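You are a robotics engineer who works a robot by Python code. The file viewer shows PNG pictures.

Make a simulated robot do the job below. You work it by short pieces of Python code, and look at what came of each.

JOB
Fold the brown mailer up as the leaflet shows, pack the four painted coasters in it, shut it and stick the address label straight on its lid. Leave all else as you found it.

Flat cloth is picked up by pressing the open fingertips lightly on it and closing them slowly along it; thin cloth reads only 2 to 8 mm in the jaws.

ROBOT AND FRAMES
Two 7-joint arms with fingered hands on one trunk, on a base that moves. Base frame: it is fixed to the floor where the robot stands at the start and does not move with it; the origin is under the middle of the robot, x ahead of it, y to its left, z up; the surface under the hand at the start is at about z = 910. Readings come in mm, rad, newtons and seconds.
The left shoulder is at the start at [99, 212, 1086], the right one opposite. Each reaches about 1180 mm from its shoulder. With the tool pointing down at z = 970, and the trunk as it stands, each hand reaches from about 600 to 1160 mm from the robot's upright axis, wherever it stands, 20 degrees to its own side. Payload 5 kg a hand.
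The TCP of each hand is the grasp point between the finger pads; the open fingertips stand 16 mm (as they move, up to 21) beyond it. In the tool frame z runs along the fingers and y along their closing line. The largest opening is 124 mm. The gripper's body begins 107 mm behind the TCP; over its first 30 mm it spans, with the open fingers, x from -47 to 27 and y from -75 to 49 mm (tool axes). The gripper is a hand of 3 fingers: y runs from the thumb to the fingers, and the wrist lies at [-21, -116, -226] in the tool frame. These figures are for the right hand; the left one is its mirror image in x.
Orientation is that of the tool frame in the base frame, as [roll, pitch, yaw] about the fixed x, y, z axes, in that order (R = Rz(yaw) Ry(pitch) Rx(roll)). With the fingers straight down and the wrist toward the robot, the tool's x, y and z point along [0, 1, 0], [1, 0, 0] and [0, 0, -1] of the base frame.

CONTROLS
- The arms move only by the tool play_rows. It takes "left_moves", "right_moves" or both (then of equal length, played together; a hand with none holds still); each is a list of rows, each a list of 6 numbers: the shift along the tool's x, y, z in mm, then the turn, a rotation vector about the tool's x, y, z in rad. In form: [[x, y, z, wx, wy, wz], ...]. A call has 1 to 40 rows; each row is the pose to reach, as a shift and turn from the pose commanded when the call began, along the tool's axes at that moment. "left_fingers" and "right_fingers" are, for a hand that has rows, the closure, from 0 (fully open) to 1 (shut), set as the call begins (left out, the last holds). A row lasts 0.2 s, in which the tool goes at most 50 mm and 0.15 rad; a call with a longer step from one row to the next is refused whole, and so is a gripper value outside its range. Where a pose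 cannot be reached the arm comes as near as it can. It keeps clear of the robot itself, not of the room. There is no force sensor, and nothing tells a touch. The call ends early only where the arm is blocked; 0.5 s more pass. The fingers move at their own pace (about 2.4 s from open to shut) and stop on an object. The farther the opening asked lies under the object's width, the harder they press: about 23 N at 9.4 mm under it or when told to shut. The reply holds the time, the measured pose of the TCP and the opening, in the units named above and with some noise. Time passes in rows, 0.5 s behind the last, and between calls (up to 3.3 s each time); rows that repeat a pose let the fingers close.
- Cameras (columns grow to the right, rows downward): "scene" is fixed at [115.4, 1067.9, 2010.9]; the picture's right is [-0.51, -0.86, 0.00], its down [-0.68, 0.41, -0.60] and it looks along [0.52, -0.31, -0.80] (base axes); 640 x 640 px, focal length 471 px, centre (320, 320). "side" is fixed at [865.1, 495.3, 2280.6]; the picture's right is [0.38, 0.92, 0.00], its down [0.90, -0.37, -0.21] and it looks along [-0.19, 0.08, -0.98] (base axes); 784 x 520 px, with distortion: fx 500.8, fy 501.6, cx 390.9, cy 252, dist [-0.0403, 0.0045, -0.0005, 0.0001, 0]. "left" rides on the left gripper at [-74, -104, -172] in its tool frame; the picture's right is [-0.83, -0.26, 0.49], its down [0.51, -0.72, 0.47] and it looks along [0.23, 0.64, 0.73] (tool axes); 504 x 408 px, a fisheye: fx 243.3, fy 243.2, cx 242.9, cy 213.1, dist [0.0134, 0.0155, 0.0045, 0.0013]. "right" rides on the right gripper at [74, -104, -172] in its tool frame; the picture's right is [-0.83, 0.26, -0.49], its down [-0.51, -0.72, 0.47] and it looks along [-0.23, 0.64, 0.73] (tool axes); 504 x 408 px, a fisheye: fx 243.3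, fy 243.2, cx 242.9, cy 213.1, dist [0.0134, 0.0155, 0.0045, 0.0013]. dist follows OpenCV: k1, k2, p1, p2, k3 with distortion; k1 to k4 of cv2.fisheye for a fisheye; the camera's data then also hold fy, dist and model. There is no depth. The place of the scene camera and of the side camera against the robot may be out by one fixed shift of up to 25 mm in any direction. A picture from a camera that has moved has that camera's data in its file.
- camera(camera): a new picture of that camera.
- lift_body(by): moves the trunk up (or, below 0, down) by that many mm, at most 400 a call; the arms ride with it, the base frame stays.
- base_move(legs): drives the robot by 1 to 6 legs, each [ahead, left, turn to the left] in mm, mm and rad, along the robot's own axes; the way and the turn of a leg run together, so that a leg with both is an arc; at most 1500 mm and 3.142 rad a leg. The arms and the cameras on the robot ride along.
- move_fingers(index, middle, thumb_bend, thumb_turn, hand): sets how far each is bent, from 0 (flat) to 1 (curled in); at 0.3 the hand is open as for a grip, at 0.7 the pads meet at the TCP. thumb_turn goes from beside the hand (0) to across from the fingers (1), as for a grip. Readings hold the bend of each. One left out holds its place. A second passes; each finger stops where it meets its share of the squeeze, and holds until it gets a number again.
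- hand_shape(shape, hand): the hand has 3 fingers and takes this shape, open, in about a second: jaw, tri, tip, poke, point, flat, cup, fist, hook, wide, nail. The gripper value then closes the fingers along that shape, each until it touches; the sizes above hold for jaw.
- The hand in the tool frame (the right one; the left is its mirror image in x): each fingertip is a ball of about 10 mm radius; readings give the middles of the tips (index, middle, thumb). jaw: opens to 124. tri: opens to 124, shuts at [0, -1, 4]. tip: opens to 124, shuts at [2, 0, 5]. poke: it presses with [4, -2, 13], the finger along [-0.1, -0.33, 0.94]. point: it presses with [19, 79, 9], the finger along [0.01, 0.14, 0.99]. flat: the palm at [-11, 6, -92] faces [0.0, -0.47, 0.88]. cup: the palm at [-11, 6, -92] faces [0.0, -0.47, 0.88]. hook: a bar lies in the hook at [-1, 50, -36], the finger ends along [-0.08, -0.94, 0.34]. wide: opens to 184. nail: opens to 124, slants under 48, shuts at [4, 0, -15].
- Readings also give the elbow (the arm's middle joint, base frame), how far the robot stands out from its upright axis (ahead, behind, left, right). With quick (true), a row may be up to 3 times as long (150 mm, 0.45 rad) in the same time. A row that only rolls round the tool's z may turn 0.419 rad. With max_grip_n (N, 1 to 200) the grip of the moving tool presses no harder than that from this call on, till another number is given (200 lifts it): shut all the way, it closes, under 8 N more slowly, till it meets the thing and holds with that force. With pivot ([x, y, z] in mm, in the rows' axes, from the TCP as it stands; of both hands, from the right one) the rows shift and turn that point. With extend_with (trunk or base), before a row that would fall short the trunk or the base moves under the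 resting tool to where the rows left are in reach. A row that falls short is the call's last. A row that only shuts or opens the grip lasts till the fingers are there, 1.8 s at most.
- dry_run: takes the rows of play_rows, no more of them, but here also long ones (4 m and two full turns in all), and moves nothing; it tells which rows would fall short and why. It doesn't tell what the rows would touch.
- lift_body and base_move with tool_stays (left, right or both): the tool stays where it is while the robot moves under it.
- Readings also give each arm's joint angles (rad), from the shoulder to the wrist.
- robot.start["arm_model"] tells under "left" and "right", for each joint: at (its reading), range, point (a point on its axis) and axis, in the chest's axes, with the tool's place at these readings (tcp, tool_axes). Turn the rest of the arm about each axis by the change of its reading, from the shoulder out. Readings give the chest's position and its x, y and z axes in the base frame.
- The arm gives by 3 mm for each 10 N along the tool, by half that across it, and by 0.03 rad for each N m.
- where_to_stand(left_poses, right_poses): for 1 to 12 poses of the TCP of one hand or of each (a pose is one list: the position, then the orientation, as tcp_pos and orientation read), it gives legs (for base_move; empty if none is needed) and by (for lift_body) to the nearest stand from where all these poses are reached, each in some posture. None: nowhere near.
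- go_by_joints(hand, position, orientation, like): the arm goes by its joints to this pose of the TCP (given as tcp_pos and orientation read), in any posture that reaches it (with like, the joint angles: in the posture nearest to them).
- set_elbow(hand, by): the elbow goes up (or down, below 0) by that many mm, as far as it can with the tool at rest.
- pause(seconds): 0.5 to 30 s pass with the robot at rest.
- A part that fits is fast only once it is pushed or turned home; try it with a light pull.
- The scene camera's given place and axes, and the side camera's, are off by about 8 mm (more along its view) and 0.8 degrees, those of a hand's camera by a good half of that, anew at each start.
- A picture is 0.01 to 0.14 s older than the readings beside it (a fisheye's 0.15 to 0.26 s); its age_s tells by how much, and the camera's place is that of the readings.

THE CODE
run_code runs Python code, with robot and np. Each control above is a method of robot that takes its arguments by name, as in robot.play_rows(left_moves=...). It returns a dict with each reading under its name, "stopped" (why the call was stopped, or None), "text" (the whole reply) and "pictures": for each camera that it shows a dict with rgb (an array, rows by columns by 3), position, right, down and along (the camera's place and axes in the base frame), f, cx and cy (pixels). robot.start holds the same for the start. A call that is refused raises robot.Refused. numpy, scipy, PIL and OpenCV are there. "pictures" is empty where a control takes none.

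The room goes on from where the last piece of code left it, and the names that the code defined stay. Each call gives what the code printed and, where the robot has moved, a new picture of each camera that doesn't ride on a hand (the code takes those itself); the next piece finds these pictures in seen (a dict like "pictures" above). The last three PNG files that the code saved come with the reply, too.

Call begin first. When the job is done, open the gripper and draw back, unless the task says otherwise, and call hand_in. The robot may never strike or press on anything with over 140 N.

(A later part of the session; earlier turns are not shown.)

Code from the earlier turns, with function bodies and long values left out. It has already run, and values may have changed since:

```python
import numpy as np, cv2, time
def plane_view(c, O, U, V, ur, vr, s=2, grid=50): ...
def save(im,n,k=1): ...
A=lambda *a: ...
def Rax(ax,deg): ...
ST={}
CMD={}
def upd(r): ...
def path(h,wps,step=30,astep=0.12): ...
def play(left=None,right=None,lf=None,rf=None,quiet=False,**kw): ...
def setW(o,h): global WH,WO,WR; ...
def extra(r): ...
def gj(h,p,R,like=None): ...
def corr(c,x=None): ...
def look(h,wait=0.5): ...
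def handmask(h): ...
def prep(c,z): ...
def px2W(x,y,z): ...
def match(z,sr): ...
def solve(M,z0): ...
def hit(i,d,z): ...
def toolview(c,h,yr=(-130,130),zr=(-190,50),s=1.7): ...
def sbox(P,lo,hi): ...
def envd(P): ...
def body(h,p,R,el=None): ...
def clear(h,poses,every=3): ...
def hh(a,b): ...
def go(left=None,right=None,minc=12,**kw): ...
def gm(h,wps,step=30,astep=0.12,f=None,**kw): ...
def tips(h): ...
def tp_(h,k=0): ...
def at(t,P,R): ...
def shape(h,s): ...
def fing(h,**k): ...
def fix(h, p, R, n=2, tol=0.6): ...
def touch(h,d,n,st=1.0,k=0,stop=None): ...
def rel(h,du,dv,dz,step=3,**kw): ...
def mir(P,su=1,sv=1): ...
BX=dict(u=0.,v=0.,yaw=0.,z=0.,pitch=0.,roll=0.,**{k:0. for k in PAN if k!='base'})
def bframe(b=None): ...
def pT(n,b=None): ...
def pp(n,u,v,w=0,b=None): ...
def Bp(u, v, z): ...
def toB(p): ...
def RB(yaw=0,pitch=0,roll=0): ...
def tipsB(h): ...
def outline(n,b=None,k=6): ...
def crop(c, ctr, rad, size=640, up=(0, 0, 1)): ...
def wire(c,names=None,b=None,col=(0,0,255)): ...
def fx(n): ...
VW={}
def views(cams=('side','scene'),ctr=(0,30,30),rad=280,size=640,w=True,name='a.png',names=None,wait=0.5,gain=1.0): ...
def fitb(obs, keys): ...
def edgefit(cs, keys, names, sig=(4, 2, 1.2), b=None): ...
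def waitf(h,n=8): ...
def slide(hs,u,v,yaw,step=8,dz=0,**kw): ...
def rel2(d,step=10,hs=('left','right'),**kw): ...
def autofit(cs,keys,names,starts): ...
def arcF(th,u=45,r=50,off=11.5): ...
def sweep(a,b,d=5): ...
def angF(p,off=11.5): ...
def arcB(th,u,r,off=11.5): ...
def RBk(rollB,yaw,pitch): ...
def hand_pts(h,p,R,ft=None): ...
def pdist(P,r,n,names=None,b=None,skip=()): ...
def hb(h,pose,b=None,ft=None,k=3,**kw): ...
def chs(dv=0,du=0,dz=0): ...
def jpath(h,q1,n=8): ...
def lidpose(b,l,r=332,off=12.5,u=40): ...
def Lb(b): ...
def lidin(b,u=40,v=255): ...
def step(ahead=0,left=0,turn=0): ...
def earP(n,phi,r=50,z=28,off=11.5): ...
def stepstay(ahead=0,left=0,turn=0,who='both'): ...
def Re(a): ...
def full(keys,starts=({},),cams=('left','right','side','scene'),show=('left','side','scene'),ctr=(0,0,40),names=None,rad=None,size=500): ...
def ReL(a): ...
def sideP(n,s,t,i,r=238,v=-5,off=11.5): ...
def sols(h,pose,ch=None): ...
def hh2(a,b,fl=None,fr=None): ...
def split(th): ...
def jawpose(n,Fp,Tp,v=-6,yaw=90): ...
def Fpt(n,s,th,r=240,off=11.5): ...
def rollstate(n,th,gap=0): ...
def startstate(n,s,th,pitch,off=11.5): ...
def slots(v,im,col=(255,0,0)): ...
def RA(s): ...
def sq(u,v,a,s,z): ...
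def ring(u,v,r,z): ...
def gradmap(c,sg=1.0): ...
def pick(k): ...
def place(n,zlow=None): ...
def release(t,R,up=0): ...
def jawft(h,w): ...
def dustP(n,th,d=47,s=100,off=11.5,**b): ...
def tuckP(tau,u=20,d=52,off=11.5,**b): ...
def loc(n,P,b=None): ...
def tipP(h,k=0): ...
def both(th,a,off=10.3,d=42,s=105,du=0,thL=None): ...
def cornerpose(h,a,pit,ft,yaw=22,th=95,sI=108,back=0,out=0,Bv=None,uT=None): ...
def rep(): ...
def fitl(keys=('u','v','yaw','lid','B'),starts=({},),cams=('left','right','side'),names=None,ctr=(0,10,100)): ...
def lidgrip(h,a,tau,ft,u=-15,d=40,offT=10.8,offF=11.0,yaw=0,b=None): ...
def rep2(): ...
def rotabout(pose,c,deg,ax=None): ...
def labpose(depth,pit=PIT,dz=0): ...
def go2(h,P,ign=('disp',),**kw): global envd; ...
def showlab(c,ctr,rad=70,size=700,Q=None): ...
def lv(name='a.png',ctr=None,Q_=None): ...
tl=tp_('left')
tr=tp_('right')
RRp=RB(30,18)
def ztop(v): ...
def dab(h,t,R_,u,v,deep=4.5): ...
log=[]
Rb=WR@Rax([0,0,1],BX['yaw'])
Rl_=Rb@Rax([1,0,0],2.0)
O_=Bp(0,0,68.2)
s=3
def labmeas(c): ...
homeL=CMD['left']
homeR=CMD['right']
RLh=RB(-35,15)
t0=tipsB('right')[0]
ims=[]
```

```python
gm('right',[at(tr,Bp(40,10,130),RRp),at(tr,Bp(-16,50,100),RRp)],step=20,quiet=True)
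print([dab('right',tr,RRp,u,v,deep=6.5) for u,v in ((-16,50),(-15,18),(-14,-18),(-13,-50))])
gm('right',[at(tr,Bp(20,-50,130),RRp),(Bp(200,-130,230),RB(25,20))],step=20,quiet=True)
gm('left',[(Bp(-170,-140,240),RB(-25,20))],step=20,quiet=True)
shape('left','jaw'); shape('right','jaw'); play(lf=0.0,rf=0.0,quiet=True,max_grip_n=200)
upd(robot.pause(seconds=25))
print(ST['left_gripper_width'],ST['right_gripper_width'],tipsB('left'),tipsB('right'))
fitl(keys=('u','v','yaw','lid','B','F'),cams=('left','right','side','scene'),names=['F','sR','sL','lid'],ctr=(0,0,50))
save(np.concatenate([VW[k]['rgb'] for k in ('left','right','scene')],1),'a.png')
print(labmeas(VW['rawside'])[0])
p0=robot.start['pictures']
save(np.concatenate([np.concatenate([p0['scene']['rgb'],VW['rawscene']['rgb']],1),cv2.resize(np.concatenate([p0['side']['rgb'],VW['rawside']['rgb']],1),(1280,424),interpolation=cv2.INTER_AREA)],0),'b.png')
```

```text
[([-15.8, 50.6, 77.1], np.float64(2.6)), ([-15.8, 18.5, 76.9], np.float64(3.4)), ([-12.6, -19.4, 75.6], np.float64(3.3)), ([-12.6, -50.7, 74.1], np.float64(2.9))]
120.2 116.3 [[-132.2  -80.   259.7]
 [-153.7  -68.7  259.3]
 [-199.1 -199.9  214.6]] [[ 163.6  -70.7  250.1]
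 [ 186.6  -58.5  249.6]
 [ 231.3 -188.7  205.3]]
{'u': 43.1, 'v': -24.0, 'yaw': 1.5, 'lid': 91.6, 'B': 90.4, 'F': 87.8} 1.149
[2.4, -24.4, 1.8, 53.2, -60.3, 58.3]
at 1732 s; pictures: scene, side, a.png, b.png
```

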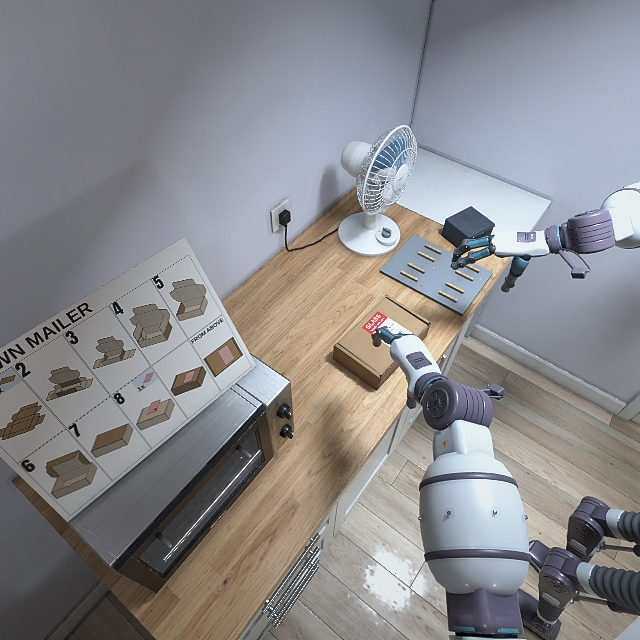

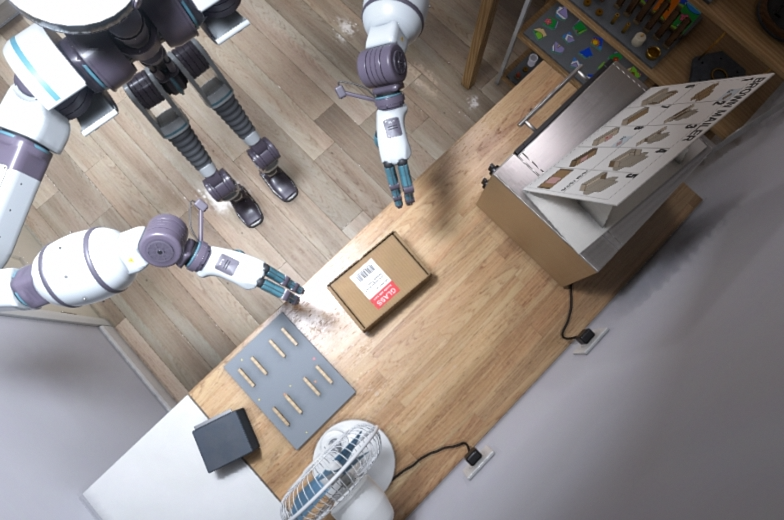

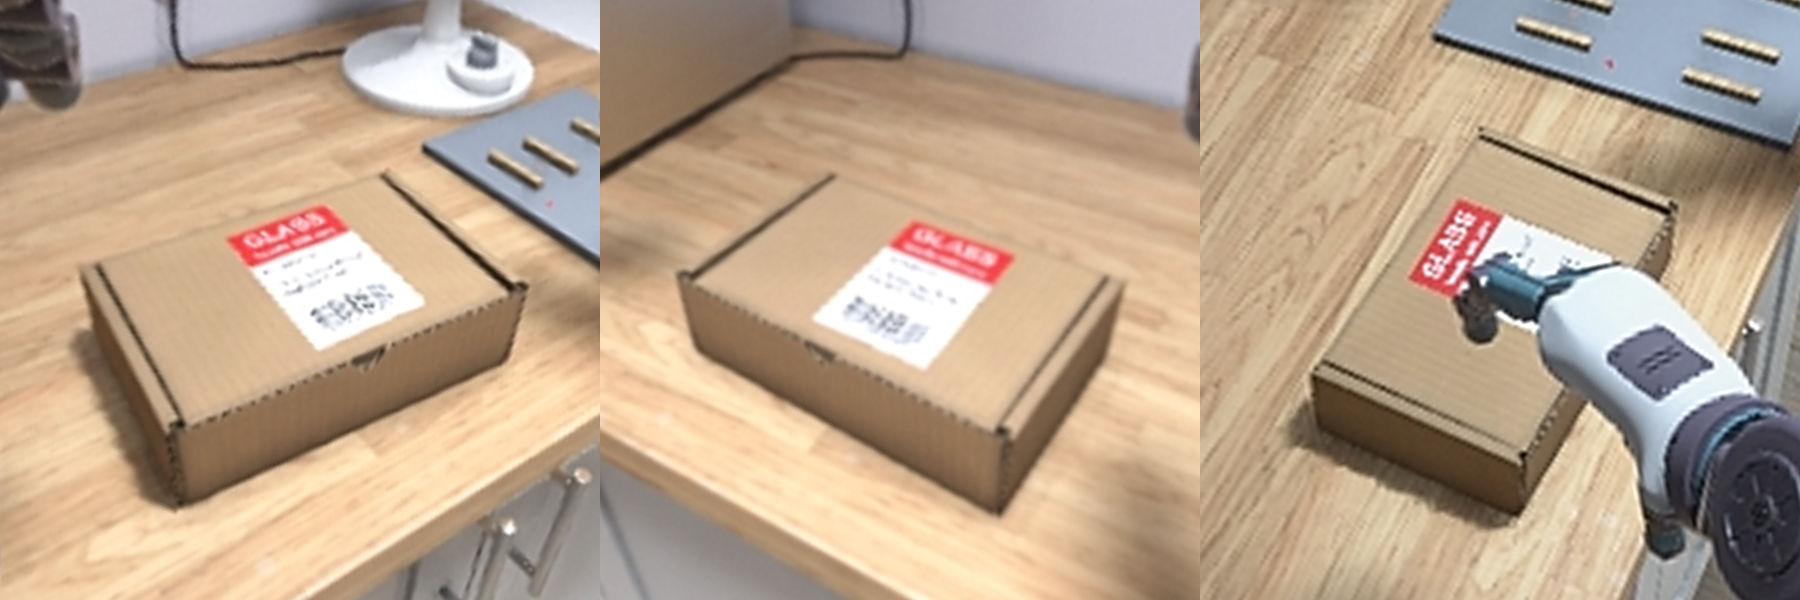

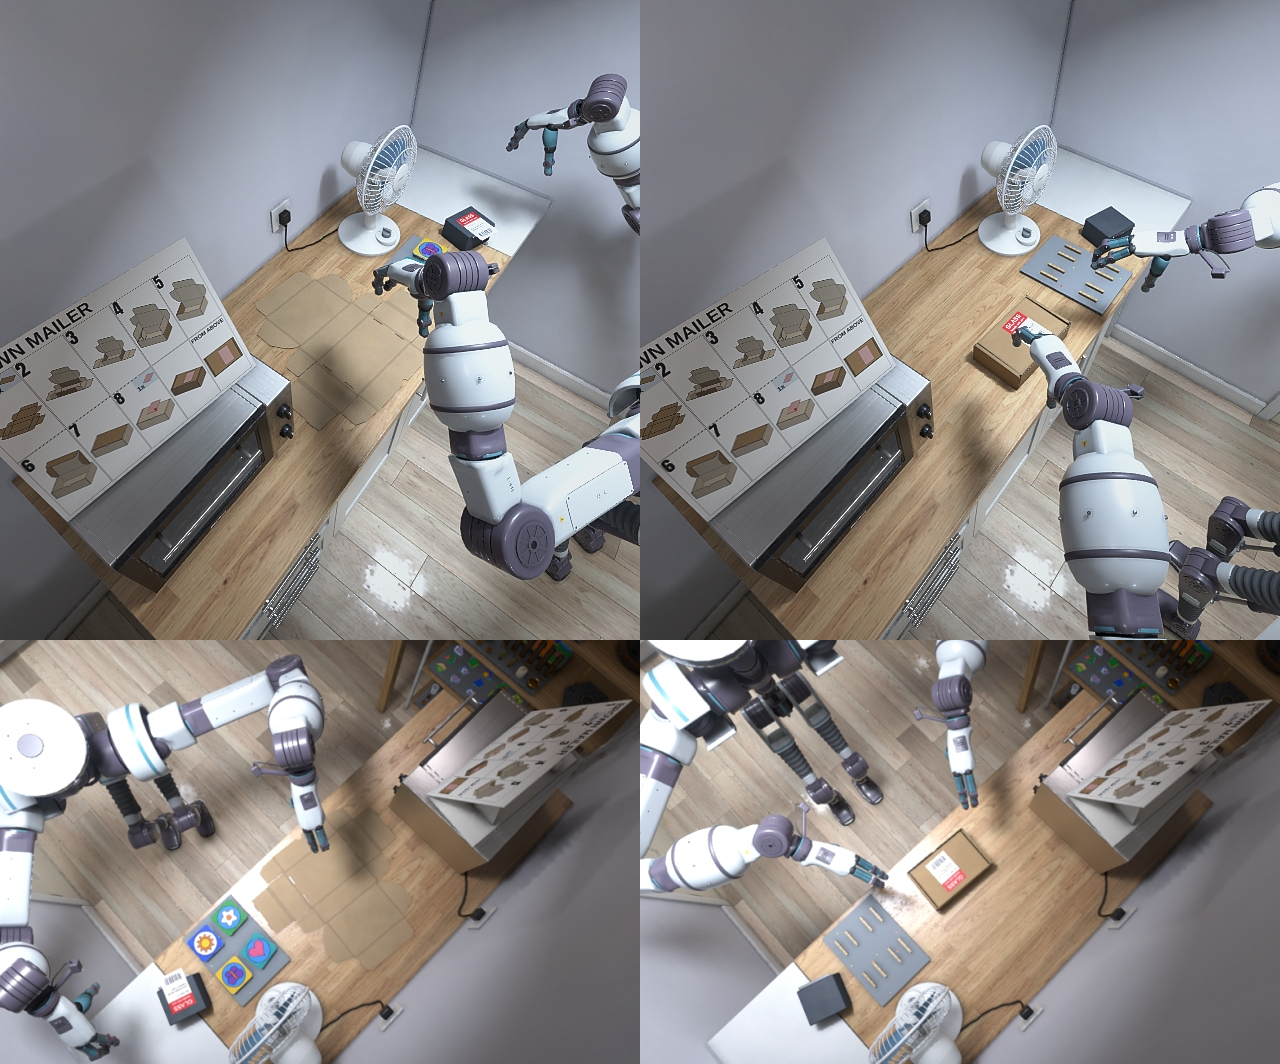

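Request:
hand_in()

```text
Handed in.
```

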